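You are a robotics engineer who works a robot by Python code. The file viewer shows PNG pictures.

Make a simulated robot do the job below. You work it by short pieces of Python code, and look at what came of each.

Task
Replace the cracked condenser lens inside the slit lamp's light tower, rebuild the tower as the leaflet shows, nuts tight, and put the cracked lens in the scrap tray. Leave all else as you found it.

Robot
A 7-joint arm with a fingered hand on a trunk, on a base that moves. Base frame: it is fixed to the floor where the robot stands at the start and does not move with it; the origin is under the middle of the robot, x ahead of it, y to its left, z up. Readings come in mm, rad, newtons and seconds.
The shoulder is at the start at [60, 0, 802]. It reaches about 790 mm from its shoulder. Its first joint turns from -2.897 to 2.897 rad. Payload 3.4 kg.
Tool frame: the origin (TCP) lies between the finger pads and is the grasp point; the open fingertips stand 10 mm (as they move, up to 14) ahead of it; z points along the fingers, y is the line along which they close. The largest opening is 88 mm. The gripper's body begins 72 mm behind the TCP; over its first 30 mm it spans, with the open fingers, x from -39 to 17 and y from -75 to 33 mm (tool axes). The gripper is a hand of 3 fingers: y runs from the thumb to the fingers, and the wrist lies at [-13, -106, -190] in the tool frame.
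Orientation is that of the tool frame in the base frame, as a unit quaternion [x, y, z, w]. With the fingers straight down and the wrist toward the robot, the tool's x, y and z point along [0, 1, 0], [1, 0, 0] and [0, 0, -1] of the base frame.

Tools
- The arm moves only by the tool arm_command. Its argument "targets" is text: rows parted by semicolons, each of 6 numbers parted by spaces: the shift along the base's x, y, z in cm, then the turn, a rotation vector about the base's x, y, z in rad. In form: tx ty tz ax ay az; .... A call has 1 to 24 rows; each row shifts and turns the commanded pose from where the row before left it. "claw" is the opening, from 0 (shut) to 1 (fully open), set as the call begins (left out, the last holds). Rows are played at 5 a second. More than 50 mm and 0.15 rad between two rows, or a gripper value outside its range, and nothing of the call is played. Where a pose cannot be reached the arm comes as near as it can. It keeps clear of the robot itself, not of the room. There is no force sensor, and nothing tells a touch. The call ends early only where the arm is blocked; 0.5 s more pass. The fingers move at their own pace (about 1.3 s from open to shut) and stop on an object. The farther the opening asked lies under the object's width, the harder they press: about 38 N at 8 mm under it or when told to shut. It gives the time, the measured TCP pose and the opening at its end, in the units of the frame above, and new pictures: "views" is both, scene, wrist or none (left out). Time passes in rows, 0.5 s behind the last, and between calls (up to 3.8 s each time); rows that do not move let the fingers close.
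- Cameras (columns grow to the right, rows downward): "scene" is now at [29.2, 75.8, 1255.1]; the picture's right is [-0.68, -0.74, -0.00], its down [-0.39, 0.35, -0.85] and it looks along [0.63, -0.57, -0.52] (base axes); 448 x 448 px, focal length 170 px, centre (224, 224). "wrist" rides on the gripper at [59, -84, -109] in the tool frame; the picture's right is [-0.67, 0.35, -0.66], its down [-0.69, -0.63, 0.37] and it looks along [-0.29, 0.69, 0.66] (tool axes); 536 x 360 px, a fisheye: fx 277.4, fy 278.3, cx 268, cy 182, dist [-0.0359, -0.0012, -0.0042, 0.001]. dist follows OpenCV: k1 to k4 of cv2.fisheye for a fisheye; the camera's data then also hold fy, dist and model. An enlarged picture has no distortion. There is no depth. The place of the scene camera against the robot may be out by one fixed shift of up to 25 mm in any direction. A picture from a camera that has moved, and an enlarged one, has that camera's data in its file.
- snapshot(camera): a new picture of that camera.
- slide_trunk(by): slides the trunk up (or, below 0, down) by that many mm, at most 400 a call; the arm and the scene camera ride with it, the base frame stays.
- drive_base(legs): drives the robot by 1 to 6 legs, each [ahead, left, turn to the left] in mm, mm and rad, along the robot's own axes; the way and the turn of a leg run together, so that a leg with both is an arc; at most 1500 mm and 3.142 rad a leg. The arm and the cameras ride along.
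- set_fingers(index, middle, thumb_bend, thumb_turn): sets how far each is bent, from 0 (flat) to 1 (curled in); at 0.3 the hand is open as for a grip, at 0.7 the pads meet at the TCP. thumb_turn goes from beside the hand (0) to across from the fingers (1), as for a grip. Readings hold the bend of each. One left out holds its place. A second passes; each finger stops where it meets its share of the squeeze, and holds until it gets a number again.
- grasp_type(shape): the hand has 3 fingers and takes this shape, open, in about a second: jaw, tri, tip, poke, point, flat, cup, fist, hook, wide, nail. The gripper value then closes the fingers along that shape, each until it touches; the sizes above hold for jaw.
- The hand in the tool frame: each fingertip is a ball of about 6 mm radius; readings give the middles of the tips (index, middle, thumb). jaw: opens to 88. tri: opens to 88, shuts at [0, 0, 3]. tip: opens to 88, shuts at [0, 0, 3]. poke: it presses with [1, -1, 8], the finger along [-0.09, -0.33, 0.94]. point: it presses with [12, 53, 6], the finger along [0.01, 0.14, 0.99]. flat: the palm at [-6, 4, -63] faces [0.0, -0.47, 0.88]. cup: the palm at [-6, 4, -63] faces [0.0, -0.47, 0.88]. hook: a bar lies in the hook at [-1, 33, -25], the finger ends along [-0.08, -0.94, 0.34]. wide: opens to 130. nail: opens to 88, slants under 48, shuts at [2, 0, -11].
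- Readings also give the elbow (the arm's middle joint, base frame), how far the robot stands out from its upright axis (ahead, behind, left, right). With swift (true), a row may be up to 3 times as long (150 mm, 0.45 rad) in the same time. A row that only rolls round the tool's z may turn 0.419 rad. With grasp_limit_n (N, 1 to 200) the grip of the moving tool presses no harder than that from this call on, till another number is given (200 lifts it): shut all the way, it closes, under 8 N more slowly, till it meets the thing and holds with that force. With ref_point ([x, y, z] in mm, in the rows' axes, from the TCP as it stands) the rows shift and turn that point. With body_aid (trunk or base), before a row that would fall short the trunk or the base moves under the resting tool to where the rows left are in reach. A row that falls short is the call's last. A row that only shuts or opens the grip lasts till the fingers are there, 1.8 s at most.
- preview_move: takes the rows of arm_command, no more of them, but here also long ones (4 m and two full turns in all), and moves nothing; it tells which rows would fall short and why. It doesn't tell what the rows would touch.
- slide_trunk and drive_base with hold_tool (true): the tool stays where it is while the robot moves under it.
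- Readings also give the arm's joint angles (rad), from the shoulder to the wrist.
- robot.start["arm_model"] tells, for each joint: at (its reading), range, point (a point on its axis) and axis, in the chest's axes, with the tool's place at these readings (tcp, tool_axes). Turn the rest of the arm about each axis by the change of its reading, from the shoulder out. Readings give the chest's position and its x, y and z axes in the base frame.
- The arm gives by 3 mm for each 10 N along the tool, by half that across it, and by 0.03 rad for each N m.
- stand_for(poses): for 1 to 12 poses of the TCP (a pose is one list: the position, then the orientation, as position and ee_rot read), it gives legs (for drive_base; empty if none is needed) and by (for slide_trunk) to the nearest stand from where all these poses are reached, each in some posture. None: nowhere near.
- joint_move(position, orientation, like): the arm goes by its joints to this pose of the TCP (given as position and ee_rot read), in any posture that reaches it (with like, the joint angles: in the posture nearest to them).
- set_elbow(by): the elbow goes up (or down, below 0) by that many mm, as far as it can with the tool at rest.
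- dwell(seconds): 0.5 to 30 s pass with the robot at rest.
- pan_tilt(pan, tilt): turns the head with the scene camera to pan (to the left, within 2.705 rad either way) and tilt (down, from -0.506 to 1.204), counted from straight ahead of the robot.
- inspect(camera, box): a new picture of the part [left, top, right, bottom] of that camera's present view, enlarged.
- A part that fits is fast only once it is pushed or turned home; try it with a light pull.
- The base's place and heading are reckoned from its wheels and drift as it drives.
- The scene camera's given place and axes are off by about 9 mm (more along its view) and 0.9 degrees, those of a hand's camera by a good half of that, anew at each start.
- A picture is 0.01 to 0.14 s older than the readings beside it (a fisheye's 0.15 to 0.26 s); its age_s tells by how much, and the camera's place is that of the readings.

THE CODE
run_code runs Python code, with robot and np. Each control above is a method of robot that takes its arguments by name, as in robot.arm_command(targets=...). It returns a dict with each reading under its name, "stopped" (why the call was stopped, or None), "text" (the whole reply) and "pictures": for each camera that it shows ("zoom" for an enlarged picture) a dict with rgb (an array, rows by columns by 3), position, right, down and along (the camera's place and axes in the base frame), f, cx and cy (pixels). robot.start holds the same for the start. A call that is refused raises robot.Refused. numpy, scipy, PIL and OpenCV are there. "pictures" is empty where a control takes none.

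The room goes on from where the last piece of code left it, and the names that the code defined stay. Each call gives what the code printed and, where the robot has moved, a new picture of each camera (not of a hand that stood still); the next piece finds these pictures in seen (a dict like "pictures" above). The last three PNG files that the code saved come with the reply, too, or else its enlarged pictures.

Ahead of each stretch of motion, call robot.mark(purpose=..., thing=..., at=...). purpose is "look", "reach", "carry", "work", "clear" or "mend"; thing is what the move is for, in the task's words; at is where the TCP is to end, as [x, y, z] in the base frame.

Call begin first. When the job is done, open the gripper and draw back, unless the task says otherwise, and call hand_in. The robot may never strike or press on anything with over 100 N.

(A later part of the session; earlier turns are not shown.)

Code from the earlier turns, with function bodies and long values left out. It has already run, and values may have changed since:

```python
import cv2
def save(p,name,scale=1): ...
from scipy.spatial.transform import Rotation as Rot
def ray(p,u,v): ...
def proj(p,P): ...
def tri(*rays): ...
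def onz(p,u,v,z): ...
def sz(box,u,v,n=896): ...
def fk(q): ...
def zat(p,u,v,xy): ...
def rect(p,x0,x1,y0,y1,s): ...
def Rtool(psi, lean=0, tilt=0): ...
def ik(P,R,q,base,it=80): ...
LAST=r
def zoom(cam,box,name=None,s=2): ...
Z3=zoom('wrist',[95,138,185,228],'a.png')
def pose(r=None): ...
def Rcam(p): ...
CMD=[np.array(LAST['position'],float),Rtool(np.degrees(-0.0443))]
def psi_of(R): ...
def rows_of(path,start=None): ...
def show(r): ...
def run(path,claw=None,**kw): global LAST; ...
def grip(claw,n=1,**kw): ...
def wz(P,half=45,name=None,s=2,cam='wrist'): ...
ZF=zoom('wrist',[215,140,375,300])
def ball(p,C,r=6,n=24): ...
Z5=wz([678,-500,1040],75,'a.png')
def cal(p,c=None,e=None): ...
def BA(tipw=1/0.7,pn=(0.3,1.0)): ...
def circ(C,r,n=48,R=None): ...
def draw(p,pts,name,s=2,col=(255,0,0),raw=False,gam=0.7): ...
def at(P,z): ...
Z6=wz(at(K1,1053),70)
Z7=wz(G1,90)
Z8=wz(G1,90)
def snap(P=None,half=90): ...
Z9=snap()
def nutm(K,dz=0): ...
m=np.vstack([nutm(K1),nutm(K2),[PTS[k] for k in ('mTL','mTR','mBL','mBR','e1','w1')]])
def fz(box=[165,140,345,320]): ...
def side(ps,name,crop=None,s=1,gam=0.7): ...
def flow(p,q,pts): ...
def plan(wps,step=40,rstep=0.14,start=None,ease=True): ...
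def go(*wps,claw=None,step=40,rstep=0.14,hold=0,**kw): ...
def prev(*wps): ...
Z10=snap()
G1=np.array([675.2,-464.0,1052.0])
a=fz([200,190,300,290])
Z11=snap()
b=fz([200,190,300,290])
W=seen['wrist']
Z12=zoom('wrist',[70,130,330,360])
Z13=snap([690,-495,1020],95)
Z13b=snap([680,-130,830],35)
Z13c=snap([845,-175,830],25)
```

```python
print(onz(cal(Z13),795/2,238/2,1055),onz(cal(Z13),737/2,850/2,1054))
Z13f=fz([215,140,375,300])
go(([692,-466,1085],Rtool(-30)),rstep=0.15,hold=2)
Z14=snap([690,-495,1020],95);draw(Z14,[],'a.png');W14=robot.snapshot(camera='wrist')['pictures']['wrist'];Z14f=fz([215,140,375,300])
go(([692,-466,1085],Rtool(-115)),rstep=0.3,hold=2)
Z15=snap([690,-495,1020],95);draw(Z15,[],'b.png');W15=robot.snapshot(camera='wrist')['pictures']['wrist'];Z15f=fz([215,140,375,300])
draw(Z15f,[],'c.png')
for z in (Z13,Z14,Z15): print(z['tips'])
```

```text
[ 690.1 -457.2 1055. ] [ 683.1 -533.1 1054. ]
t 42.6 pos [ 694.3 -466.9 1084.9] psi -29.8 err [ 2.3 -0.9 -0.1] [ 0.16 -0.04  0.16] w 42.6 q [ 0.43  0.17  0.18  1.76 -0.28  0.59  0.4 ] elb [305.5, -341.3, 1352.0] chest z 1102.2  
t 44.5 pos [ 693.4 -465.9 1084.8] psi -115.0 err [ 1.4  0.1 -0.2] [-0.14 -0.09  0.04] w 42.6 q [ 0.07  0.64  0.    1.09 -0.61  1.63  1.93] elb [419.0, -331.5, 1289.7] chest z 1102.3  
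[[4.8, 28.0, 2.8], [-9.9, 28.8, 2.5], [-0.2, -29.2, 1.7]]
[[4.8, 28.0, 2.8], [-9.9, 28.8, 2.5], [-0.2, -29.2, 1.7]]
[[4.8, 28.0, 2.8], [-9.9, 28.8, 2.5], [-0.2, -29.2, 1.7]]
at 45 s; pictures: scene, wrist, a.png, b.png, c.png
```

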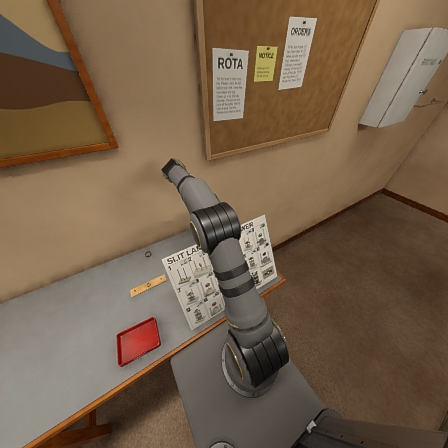

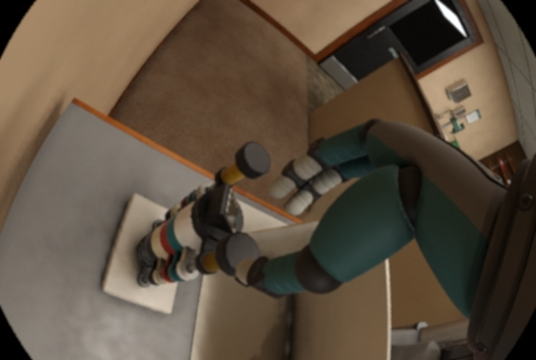

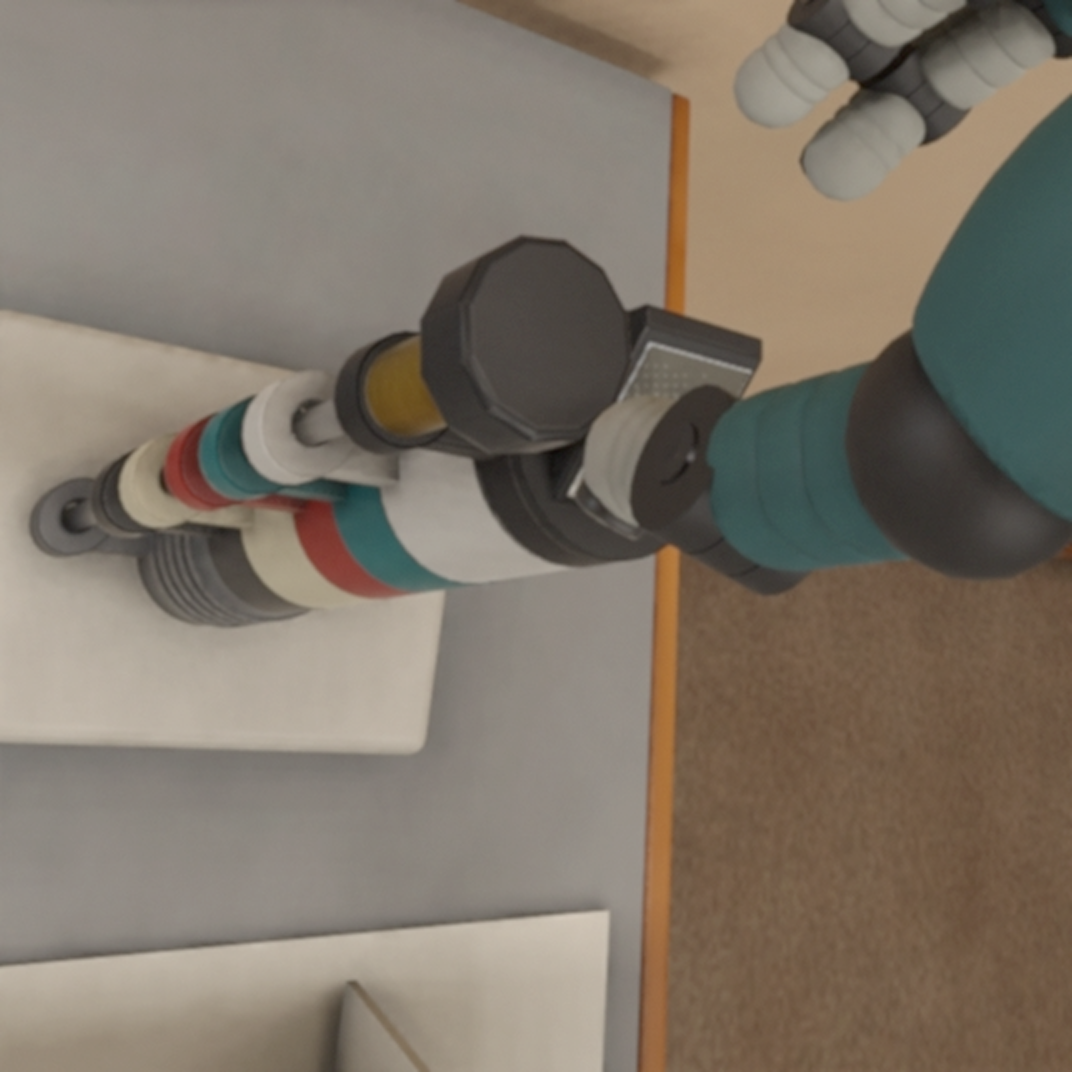

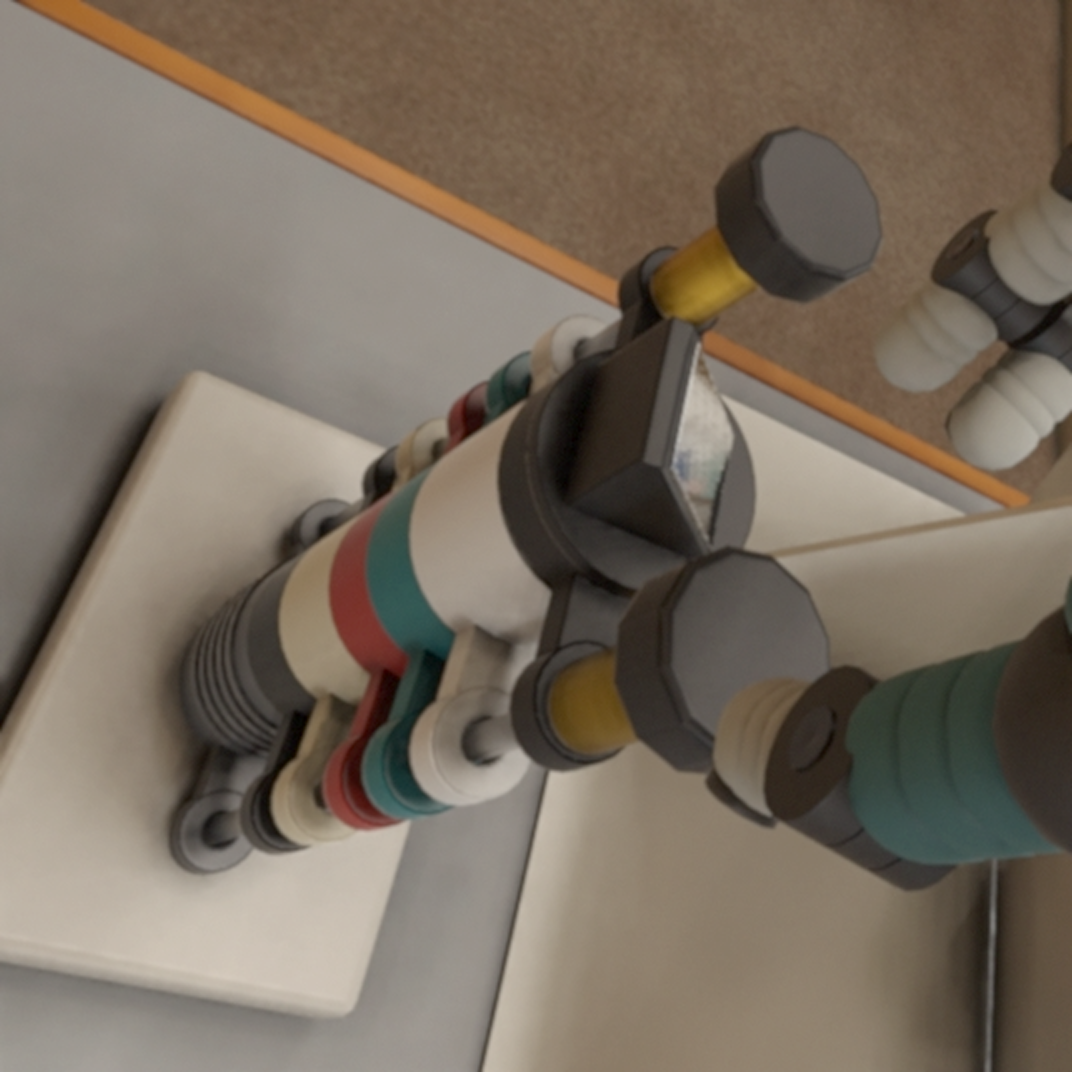

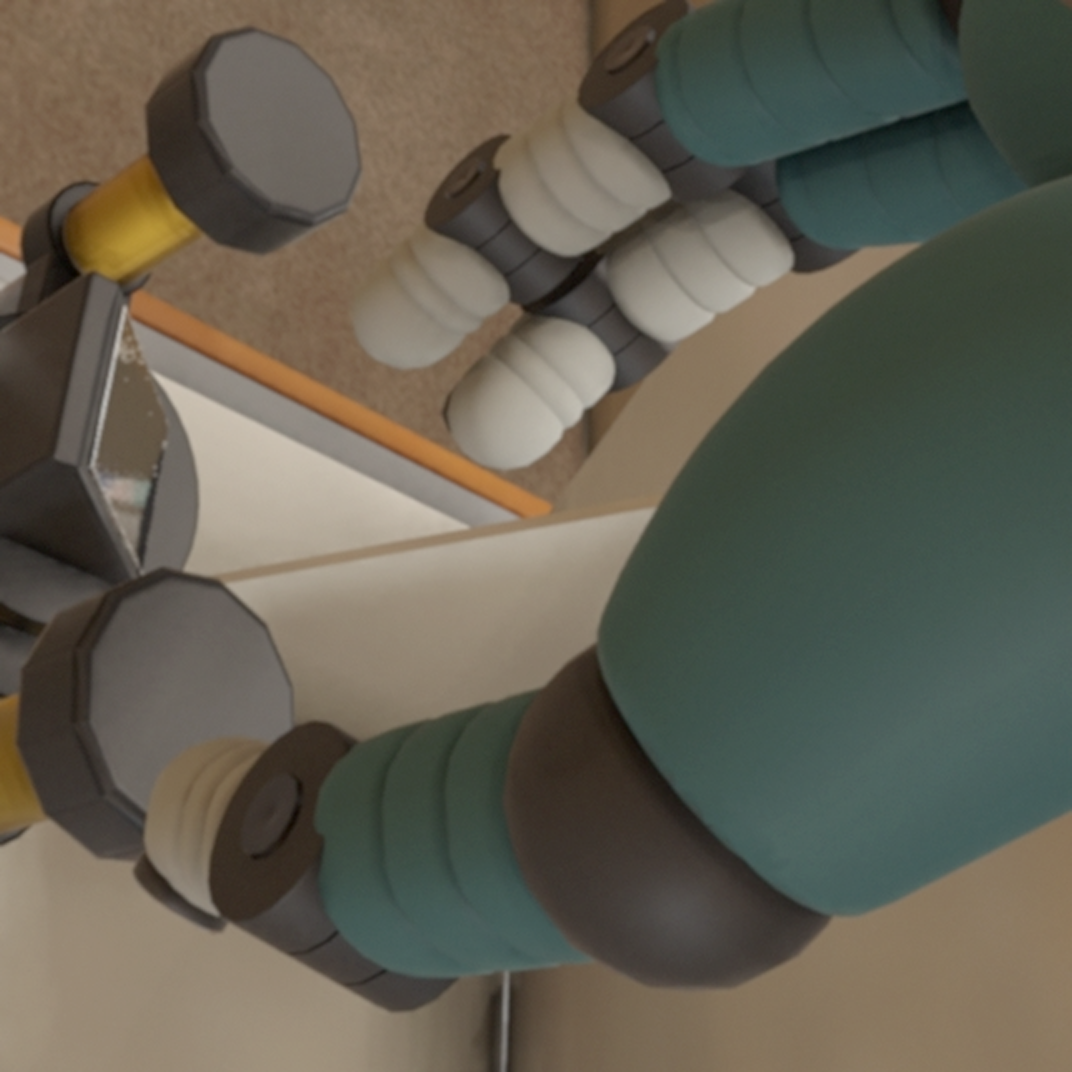

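```python
MOUNT=np.array([59.2,-83.6,-108.7])
for z in (Z7,Z10,Z11,Z13,Z14,Z15):
    P,R=z['tool'];Pc,Rc=z['cmd'];print('tool-cmd',(P-Pc).round(1),'cam-cmd',(z['position']-Rc@MOUNT-Pc).round(1),(R.T@(z['position']-P)).round(1),(1000*Rot.from_matrix(R@Rc.T).as_rotvec()).round(1),Rot.from_matrix(Rc.T@Rcam(z)).as_rotvec().round(4))
VIEWS={'13':Z13,'14':Z14,'15':Z15,'10':Z10,'7':Z7,'3':Z3}
OBS={'k1':{'13':(795,238),'14':(545,337),'15':(750,652)},'k2':{'13':(737,850),'15':(817,201)},
 'mTL':{'13':(768,448),'14':(648,346),'15':(673,467)},'mTR':{'13':(752,609),'14':(752,372),'15':(699,347)},
 'mBL':{'13':(587,445),'14':(568,496),'15':(709,544)},'mBR':{'13':(560,604)},
 'e1':{'13':(350,432),'14':(79,515),'15':(221,829)},'w1':{'13':(580,332),'14':(316,423),'15':(487,740)},'w2':{'13':(497,803),'15':(591,355)},
 'cBR':{'15':(198,372)},
 'oTL':{'10':(422,253),'7':(448,233),'3':(697,350)},'oTR':{'10':(387,74),'7':(440,69),'3':(790,418)},'oBL':{'10':(461,308),'7':(485,315),'3':(601,457)},
 'ow1':{'10':(263,590),'7':(259,574),'3':(461,402)},'ow2':{'10':(183,88),'7':(252,86),'3':(777,621)}}
OBS={k:v for k,v in OBS.items() if len(v)>1}
TIPS=[(ZF,0,(421,287)),(ZF,1,(515,378)),(Z6,0,(659,176)),(Z6,1,(765,283)),(Z15f,0,(408,313)),(Z15f,1,(505,411)),(Z10,0,(637,262)),(Z10,1,(712,341))]
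BA(0.001,pn=(0.5,2));CAL,PTS=BA(pn=(0.5,2))
```

```text
tool-cmd [-0.1 -0.8  0.7] cam-cmd [-0.3 -0.7  0.2] [  58.9  -83.5 -108.3] [-1.9  0.5 -2.2] [-0.7256  0.8209  2.2812]
tool-cmd [ 0.  -1.5  0.7] cam-cmd [0.2 1.4 0.6] [  58.   -85.  -109.1] [-7.5  2.7  2.1] [-0.7265  0.8244  2.2821]
tool-cmd [-0.3 -0.7 -0.2] cam-cmd [-1.1 -1.3  1.5] [  60.4  -84.4 -110. ] [ 0.1  6.  -3.1] [-0.7212  0.8205  2.2856]
tool-cmd [ 0.9 -2.6  0.2] cam-cmd [ 0.9 -1.3  0.5] [  60.1  -82.7 -108.7] [ 1.   3.9 -2.2] [-0.7245  0.8178  2.2864]
tool-cmd [ 2.3 -0.9 -0.1] cam-cmd [ 1.8 -0.9  0. ] [  59.5  -84.  -108.6] [ 2.7 -0.7  2.8] [-0.7224  0.8189  2.2807]
tool-cmd [ 1.4  0.1 -0.2] cam-cmd [0.7 0.6 1. ] [  58.7  -83.5 -109.9] [-2.4 -1.5  0.7] [-0.7208  0.8174  2.285 ]
cal [-2.41  1.77 -3.27  2.54  5.06  0.94] sd [2.64 1.46 2.69 4.07 3.85 3.93] cost 40.9 51
E [[-0.07  0.22 -0.56 -0.34  0.28  0.09]
 [-0.15 -0.29  0.52  0.96 -0.34 -1.04]
 [ 0.22  0.07  0.04 -1.86  0.64  1.01]
 [-0.13 -0.25  0.04 -0.66  0.22  0.71]
 [ 0.16  0.3   0.02  1.31  0.06 -0.88]
 [-0.04 -0.05 -0.07 -1.    0.33  0.01]]
k1 [ 689.5 -458.3 1059.5] [0.5 0.4 4. ]
k2 [ 682.4 -534.5 1058.7] [0.6 1.1 4. ]
mTL [ 695.3 -486.8 1045.1] [0.5 0.6 4.1]
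mTR [ 693.4 -508.5 1044.9] [0.5 0.8 4.1]
mBL [ 675.2 -485.3 1025.9] [0.5 0.5 4.2]
e1 [ 690.2 -457.7  852.7] [0.6 0.6 6. ]
w1 [ 690.2 -458.   988. ] [0.5 0.5 4.5]
w2 [ 683.2 -533.9  988.4] [0.7 1.1 4.5]
oTL [ 684.3 -490.6 1044.4] [1.1 0.7 3.7]
oTR [ 685.7 -512.5 1044.5] [1.1 0.7 3.7]
oBL [ 663.7 -492.2 1025.4] [1.1 0.6 3.8]
ow1 [ 674.3 -464.   988.8] [1.2 0.7 3.9]
ow2 [ 680.1 -539.9  987.8] [1.1 0.8 3.9]
cal [-6.47  3.02 -0.98  3.7   7.37 -0.01] sd [0.76 0.75 1.78 4.   3.58 3.83] cost 64.5 51
E [[ 0.23 -0.12 -0.43 -0.82 -0.38 -0.54]
 [-0.34 -0.38  0.51  0.86  0.   -1.5 ]
 [ 0.11  0.5  -0.08 -1.07  0.58  0.23]
 [-0.14 -0.12  0.02 -0.51  0.15  0.5 ]
 [ 0.13  0.32  0.02  1.27  0.11 -0.94]
 [ 0.02 -0.2  -0.04 -1.89 -0.14 -0.73]]
k1 [ 689.8 -458.1 1054.1] [0.4 0.4 1. ]
k2 [ 682.6 -534.9 1053.3] [0.6 1.  1. ]
mTL [ 695.7 -486.8 1039.6] [0.5 0.5 1.1]
mTR [ 693.7 -508.6 1039.5] [0.5 0.7 1.1]
mBL [ 675.3 -485.3 1020.3] [0.5 0.5 1.3]
e1 [ 690.5 -457.5  847.4] [0.6 0.6 3.7]
w1 [ 690.4 -457.8  982.4] [0.5 0.5 1.8]
w2 [ 683.4 -534.2  982.8] [0.6 1.  1.8]
oTL [ 685.2 -490.9 1040. ] [1.  0.7 1.1]
oTR [ 686.7 -512.8 1040.1] [1.  0.7 1. ]
oBL [ 664.7 -492.5 1021.1] [1.  0.6 1.1]
ow1 [ 675.2 -464.3  984.5] [1.  0.6 1.4]
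ow2 [ 681.1 -540.2  983.5] [1.  0.8 1.4]
at 45 s; pictures: none, as the robot has not moved
```

```python
ROT0=Rot.from_rotvec([-0.7242,0.8190,2.2830]).as_matrix()
def toolcam(p):
    q=dict(p);q['position']=MOUNT.copy();q['right'],q['down'],q['along']=ROT0.T;return cal(q)
def intool(p,u,v,zt):
    o,d=ray(toolcam(p),u/2,v/2);return (o+d*(zt-o[2])/d[2]).round(1)
for nm,z,uv,top in (('Z7',Z7,(609,447),1053.8),('Z10',Z10,(618,456),1054.8)):
    print(nm,intool(z,*uv,z['tool'][0][2]-top))
print(PTS['k1']-PTS['w1'],PTS['k2']-PTS['w2'])
draw(Z11,[],'a.png')
```

```text
Z7 [-0.4 -0.4 -1.6]
Z10 [ 0.4 -0.2 -2.6]
[-0.66939273 -0.27223253 71.76108089] [-0.81325749 -0.72054304 70.50222326]
at 45 s; pictures: a.png
```

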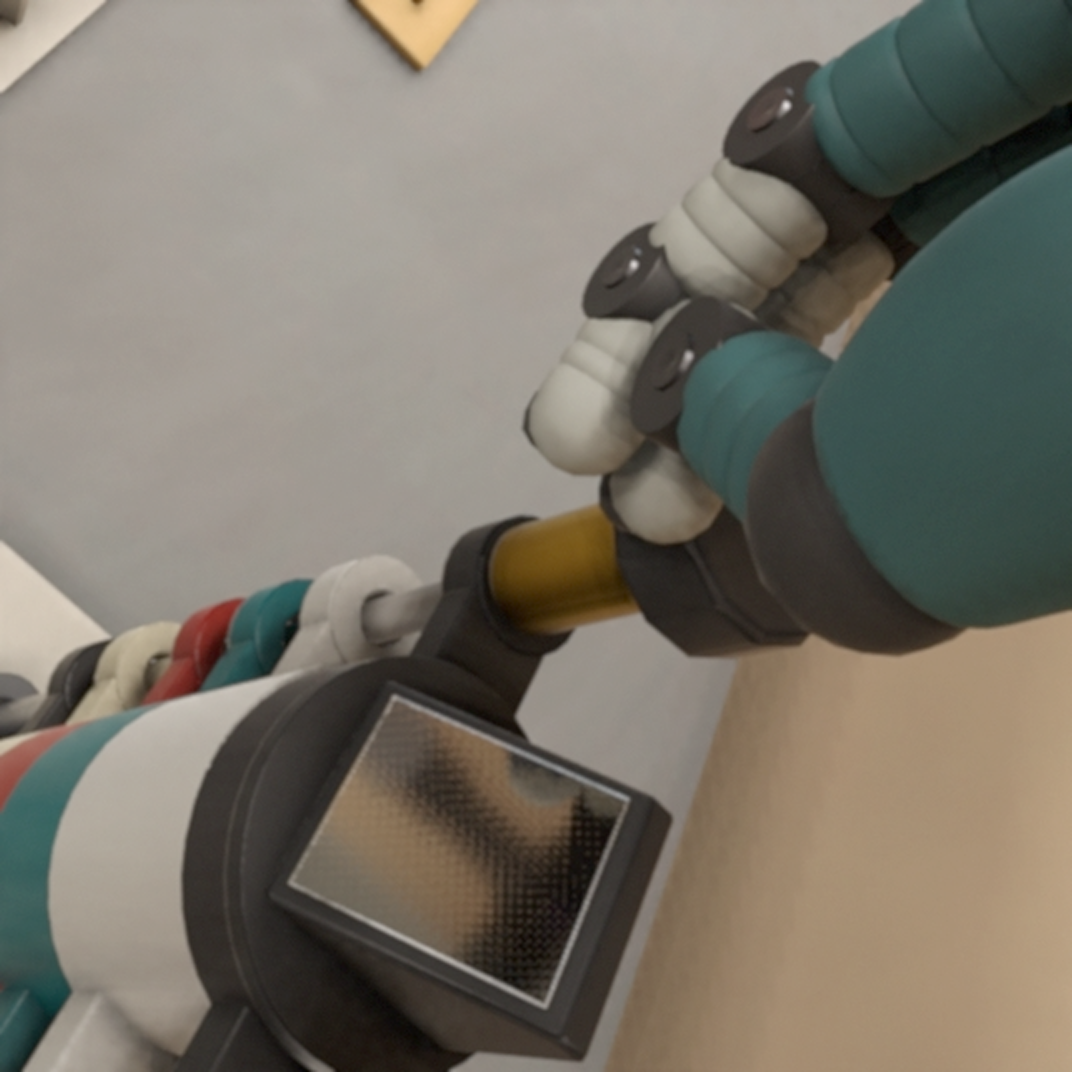

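```python
CMD[0]=CMD[0]+np.array([1.0,-0.7,0.4])   # mean offset between command and readings
K1=PTS['k1'].copy();K2=PTS['k2'].copy()
G1=np.array([690.0,-458.0,1051.5])
robot.mark(purpose='work',thing='left nut',at=list(G1))
go((G1+[0,0,14],Rtool(-115)),(G1,Rtool(-115),10),hold=1)
Z16=snap();draw(Z16,np.vstack([nutm(K1),nutm(K2)]),'a.png')
grip(0.21,grasp_limit_n=14)
print(LAST['fingertips'])
a=fz()
go((G1,Rtool(-25)),hold=1)
print(LAST['fingertips'])
b=fz()
side([a,b],'b.png',s=1.4)
```

```text
t 45.7 pos [ 689.  -457.7 1051.2] psi -114.8 err [-1.   0.3 -0.3] [-0.11  0.02  0.18] w 42.6 q [ 0.05  0.64 -0.    1.21 -0.6   1.55  2.  ] elb [415.8, -330.6, 1291.3] chest z 1102.3  
t 47.3 pos [ 688.9 -457.7 1051. ] psi -114.8 err [-1.1  0.3 -0.5] [-0.11  0.02  0.18] w 22.2 q [ 0.05  0.64 -0.    1.21 -0.6   1.55  2.  ] elb [415.8, -330.6, 1291.3] chest z 1102.3  
[[5.5, 17.9, 3.2], [-9.0, 16.3, 2.7], [0.1, -16.8, 2.3]]
t 50.7 pos [ 689.4 -459.4 1050.6] psi -25.2 err [-0.6 -1.4 -0.9] [-0.54 -0.21 -0.16] w 20.6 q [ 0.47  0.18  0.22  1.87 -0.28  0.46  0.34] elb [310.3, -344.8, 1352.6] chest z 1102.3  
[[4.3, 17.1, 2.9], [-8.9, 15.7, 3.2], [0.1, -16.8, 2.3]]
at 51 s; pictures: scene, wrist, a.png, b.png
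```

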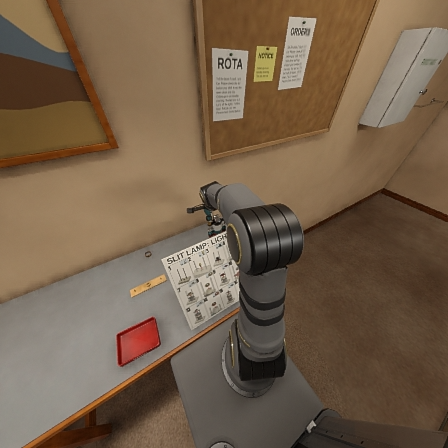

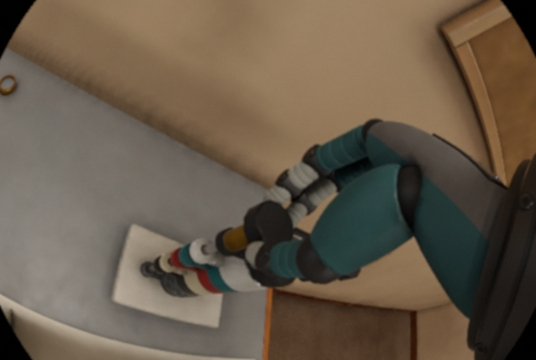

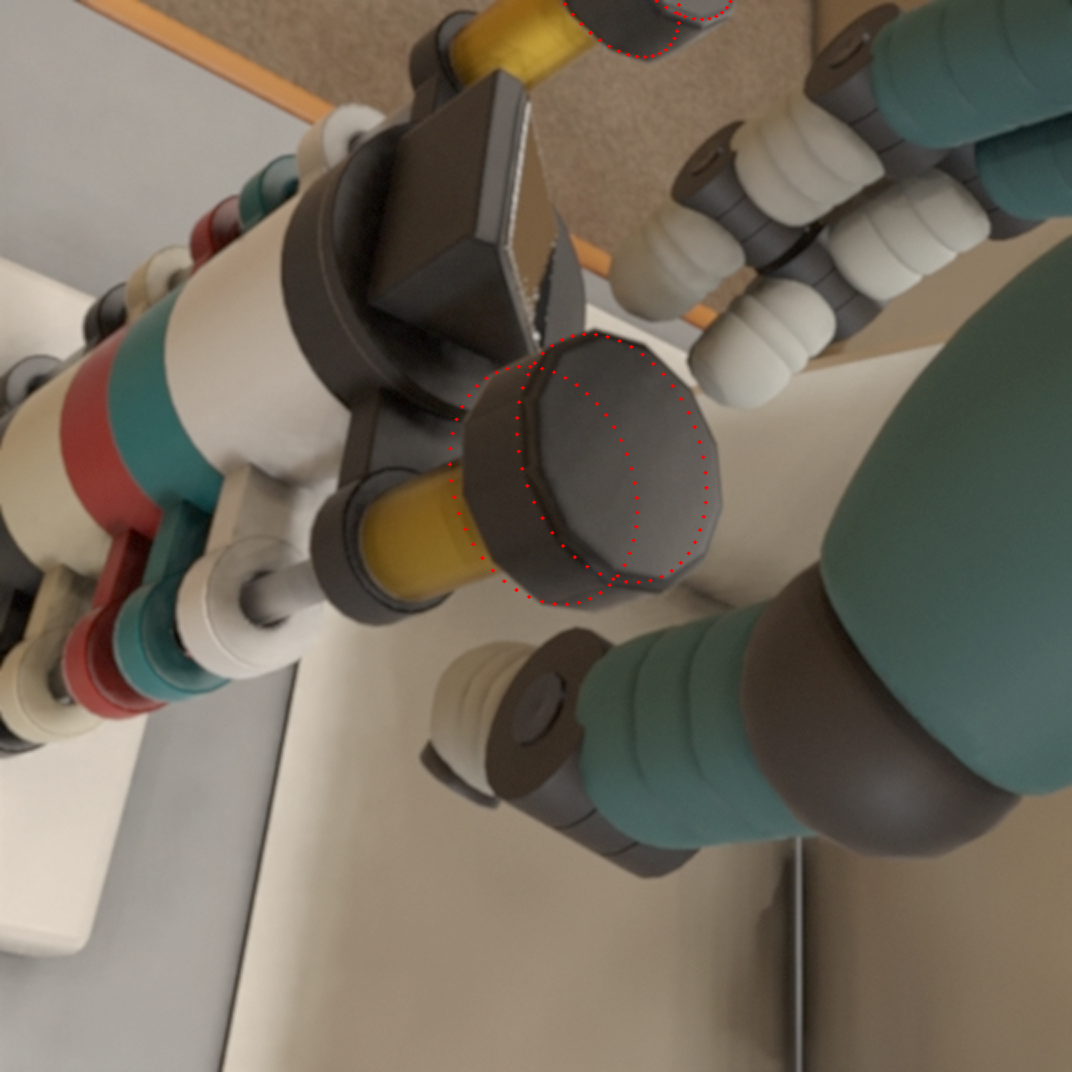

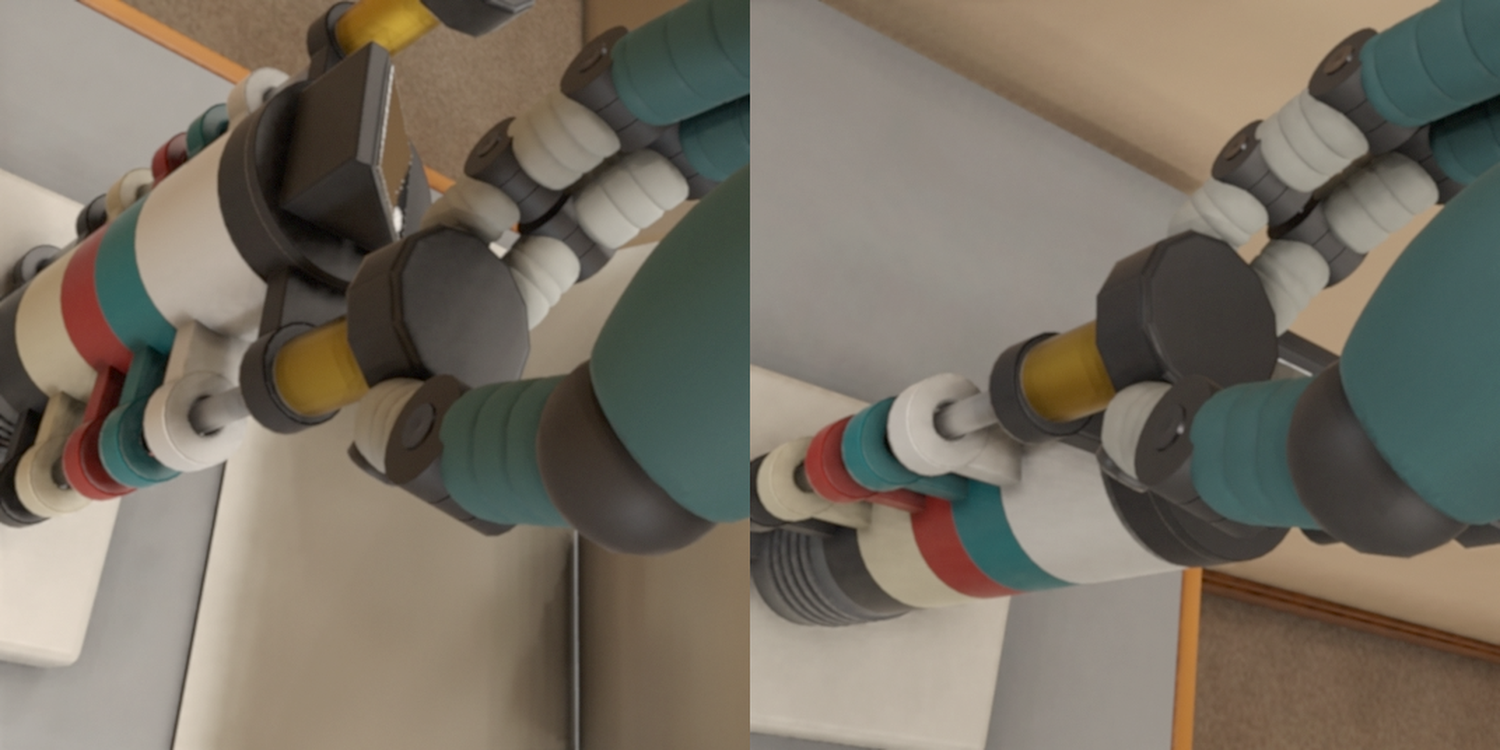

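```python
go((G1+[0,0,1],Rtool(50)),hold=1)
print(LAST['fingertips'])
c=fz()
go((G1+[0,0,4.5],Rtool(50)),hold=1)
d=fz()
side([b,c,d],'a.png',crop=(100,80,430,400),s=1.5)
```

```text
t 53.5 pos [ 689.3 -459.6 1051.5] psi 49.8 err [-0.7 -1.6 -1. ] [ 0.11 -0.04 -0.24] w 20.6 q [ 1.    0.63  0.74  1.39  0.25  1.1  -1.41] elb [338.7, -449.4, 1300.2] chest z 1100.9  
[[6.0, 16.7, 3.2], [-8.9, 15.7, 3.2], [0.1, -16.8, 2.3]]
t 54.5 pos [ 690.4 -459.6 1054.2] psi 50.0 err [ 0.4 -1.6 -1.8] [ 0.36 -0.01  0.01] w 20.7 q [ 1.    0.63  0.74  1.38  0.24  1.11 -1.41] elb [341.2, -447.2, 1297.6] chest z 1100.8
at 55 s; pictures: scene, wrist, a.png
```

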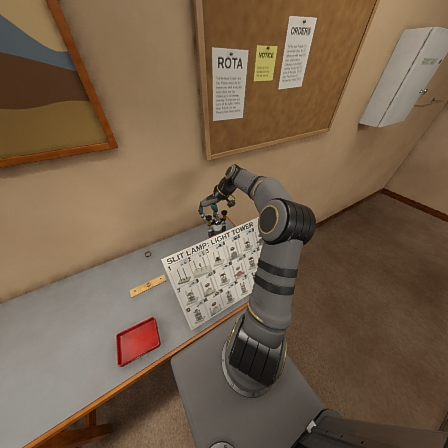

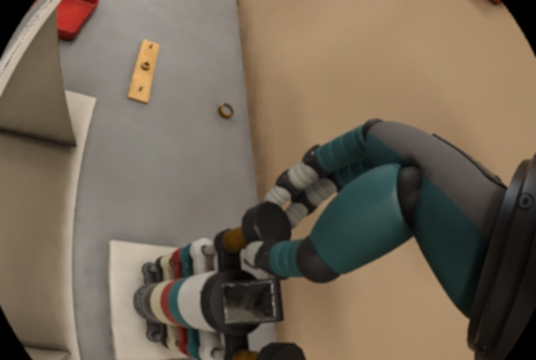

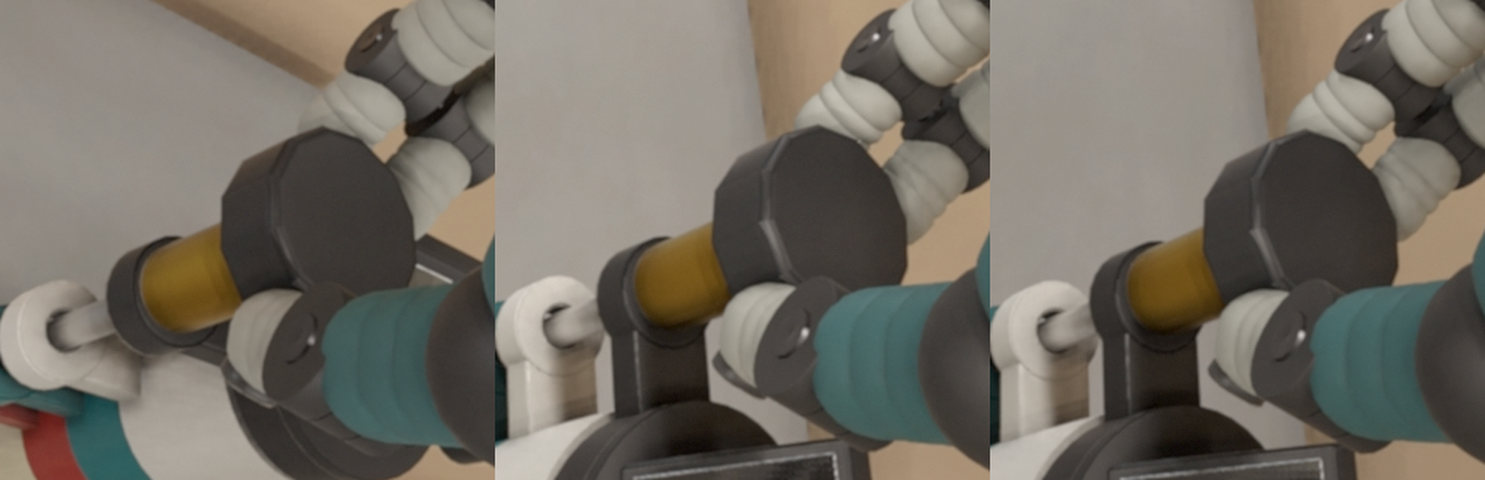

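```python
Z17=snap([688,-490,1030],100)
draw(Z17,np.vstack([nutm(K1),nutm(K2),[PTS[k] for k in ('mTL','mTR','mBL','e1','w1','w2')]]),'a.png')
Zs2=zoom('scene',[200,202,234,236],'b.png')
e=fz([205,210,265,270]);draw(e,[],'c.png',gam=0.5)
```

```text
at 55 s; pictures: a.png, b.png, c.png
```

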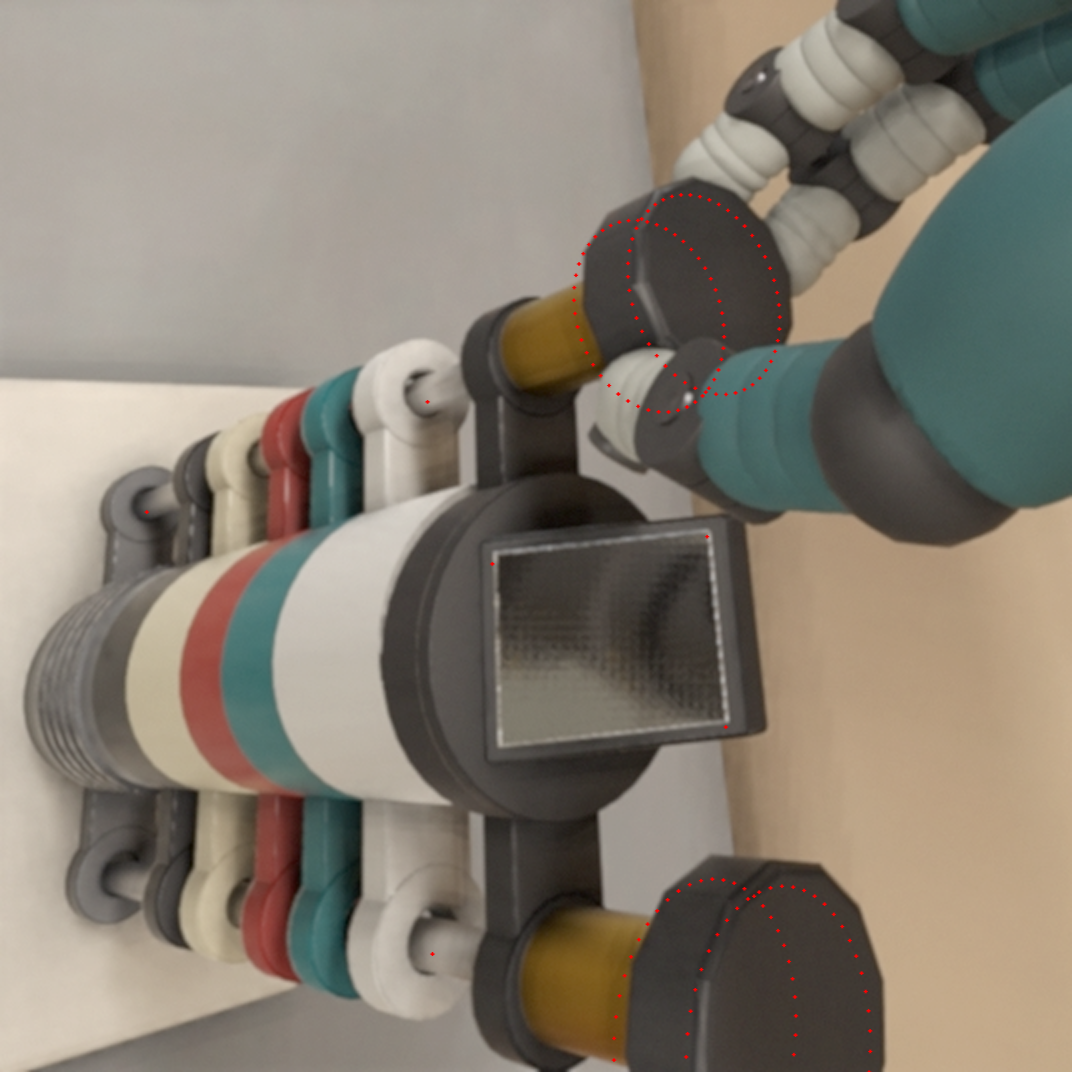

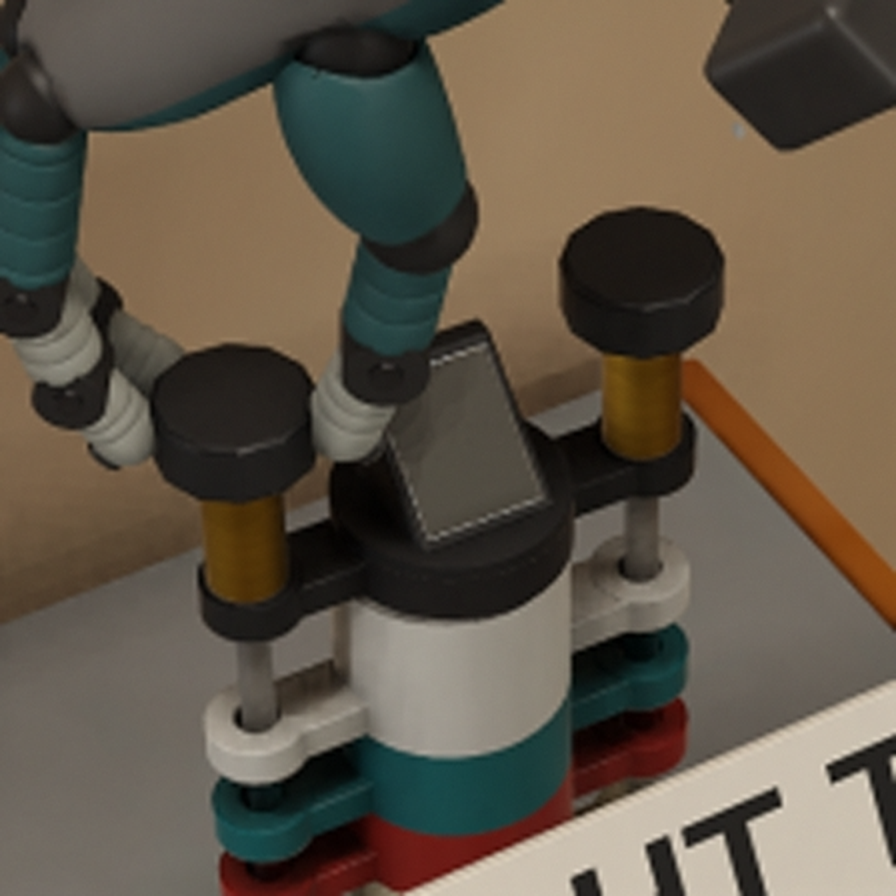

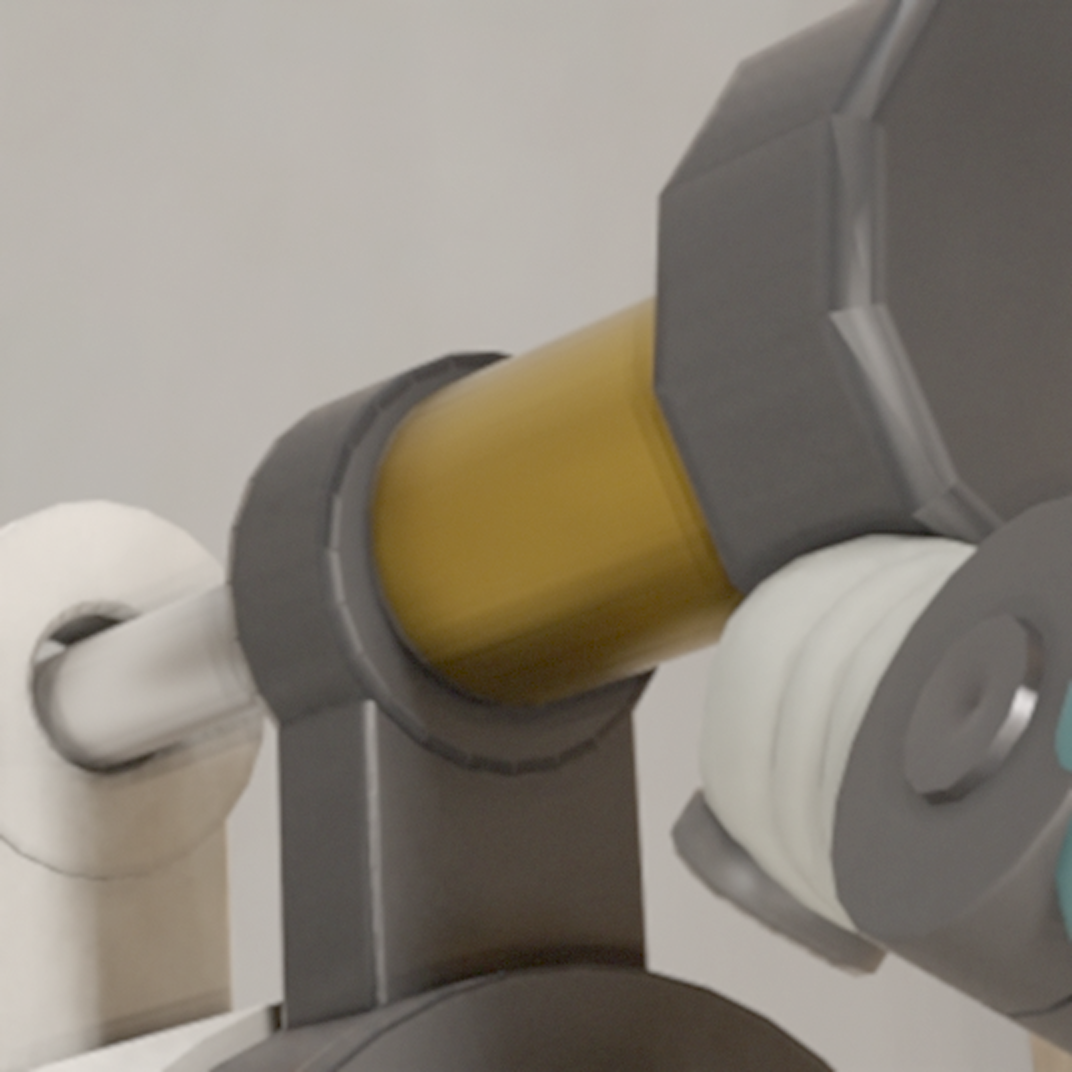

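```python
def back(G,p0,p1,claw=0.48):
    # open, lift a little over the mirror, swing to p1 and come down on the knob
    s=np.sign(p1-p0);U=G+[0,0,7]
    go((G,Rtool(p0)),claw=claw,hold=2)
    go((U,Rtool(p0+8*s)),(U,Rtool((p0+p1)/2),0,0.33),(U,Rtool(p1-8*s),0,0.33),(G,Rtool(p1)),hold=1)
def stroke(G,p0,p1,dz,claw=0.21,lim=14):
    grip(claw,grasp_limit_n=lim)
    go((G+[0,0,dz/2],Rtool((p0+p1)/2)),(G+[0,0,dz],Rtool(p1)),rstep=0.148,hold=1)
    print(LAST['fingertips'])
G1=np.array([690.3,-457.6,1052.0])
back(G1,50,-120)
a=fz()
stroke(G1,-120,65,4)
b=fz()
side([a,b],'a.png',s=1.4)
```

```text
t 55.8 pos [ 690.7 -457.9 1052.4] psi 49.8 err [ 0.4 -0.3  0.4] [ 0.15  0.07 -0.24] w 41.7 q [ 1.    0.63  0.74  1.38  0.24  1.1  -1.4 ] elb [342.0, -449.3, 1297.3] chest z 1101.9  
t 58.7 pos [ 689.6 -456.3 1052.8] psi -119.9 err [-0.7  1.3  0.8] [ 0.02 -0.36  0.09] w 42.2 q [ 0.07  0.68  0.03  1.13 -0.6   1.62  2.06] elb [421.3, -331.7, 1286.1] chest z 1101.6  
t 59.9 pos [ 689.5 -456.7 1052.7] psi -119.8 err [-0.8  0.9  0.7] [ 0.02 -0.36  0.2 ] w 23.9 q [ 0.07  0.68  0.03  1.13 -0.6   1.62  2.06] elb [421.3, -331.7, 1286.1] chest z 1101.7  
t 63.1 pos [ 690.3 -458.2 1054.2] psi -19.5 err [ 0.  -0.6  0. ] [-0.09 -0.07 -0.15] w 23.8 q [ 0.58  0.19  0.31  1.86 -0.14  0.46  0.11] elb [306.4, -349.3, 1353.0] chest z 1101.4  
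t 66.2 pos [ 689.  -459.8 1055.3] psi 65.0 err [-1.3 -2.2 -0.7] [ 0.17 -0.27  0.04] w 20.8 q [ 0.96  0.76  0.78  1.2   0.15  1.31 -1.55] elb [361.2, -463.2, 1274.1] chest z 1101.2  
[[4.1, 17.1, 3.7], [-9.2, 15.7, 3.0], [0.8, -17.1, 1.4]]
at 66 s; pictures: scene, wrist, a.png
```

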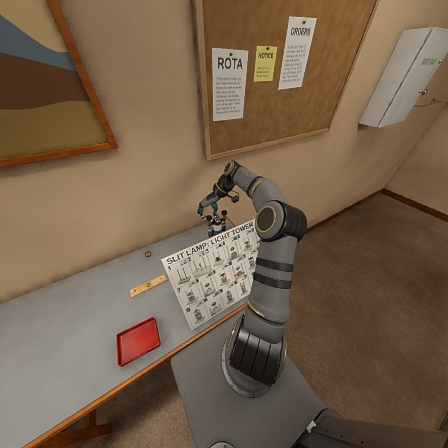

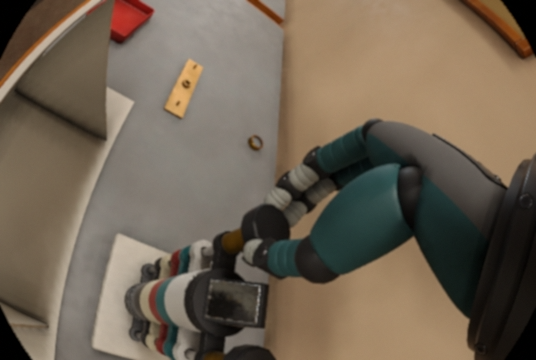

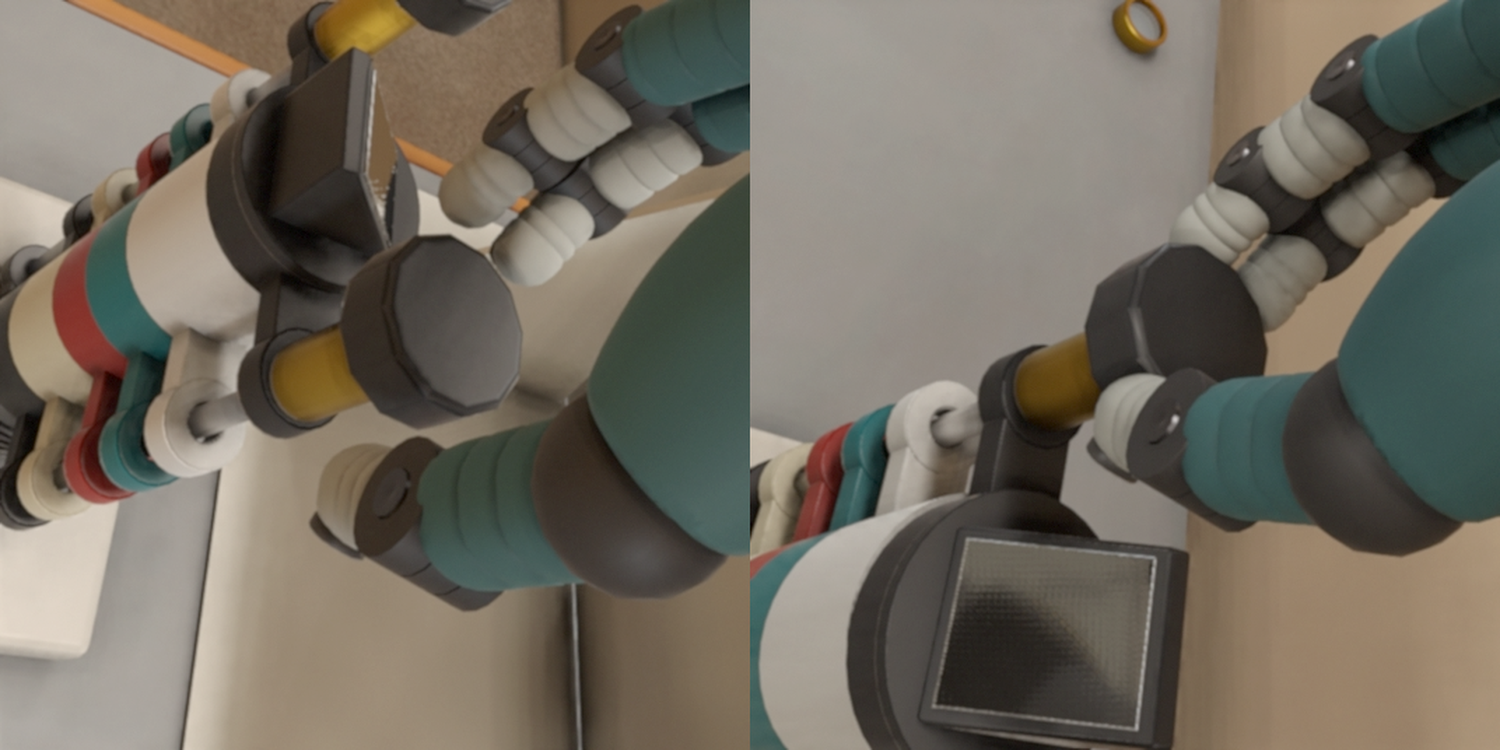

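```python
def ortho(p,C,half=20,s=8,gam=0.5,raw=False):
    p=p if raw else cal(p)
    a=np.arange(-half,half,1/s);U,V=np.meshgrid(a,a)
    P=np.stack([C[0]-V.ravel(),C[1]-U.ravel(),np.full(U.size,C[2])],1)
    uv=proj(p,P).astype(np.float32)
    im=cv2.remap(p['rgb'],uv[:,0].reshape(U.shape),uv[:,1].reshape(U.shape),cv2.INTER_CUBIC)
    return (255*(im/255.)**gam).astype(np.uint8)
def spokes(im,s=8):
    im=im.copy();c=im.shape[0]/2
    for t in np.radians(np.arange(0,360,30)):
        cv2.line(im,(int(c+9*s*np.sin(t)),int(c-9*s*np.cos(t))),(int(c+11*s*np.sin(t)),int(c-11*s*np.cos(t))),(255,0,0),1,cv2.LINE_AA)
    return im
Ko=np.array([675.2,-464.3,1054]);Kn=np.array([690,-458,1054.3])
L=[(Z5,Ko),(Z7,Ko),(Z8,Ko),(Z9,Ko),(Z10,Ko),(Z13,Kn),(Z16,Kn),(c,Kn),(a,Kn),(b,Kn)]
ims=[spokes(ortho(p,C,18)) for p,C in L]
save(np.vstack([np.hstack(ims[:5]),np.hstack(ims[5:])]),'a.png')
Zs3=zoom('scene',[200,202,234,236],'b.png')
```

```text
at 66 s; pictures: a.png, b.png
```

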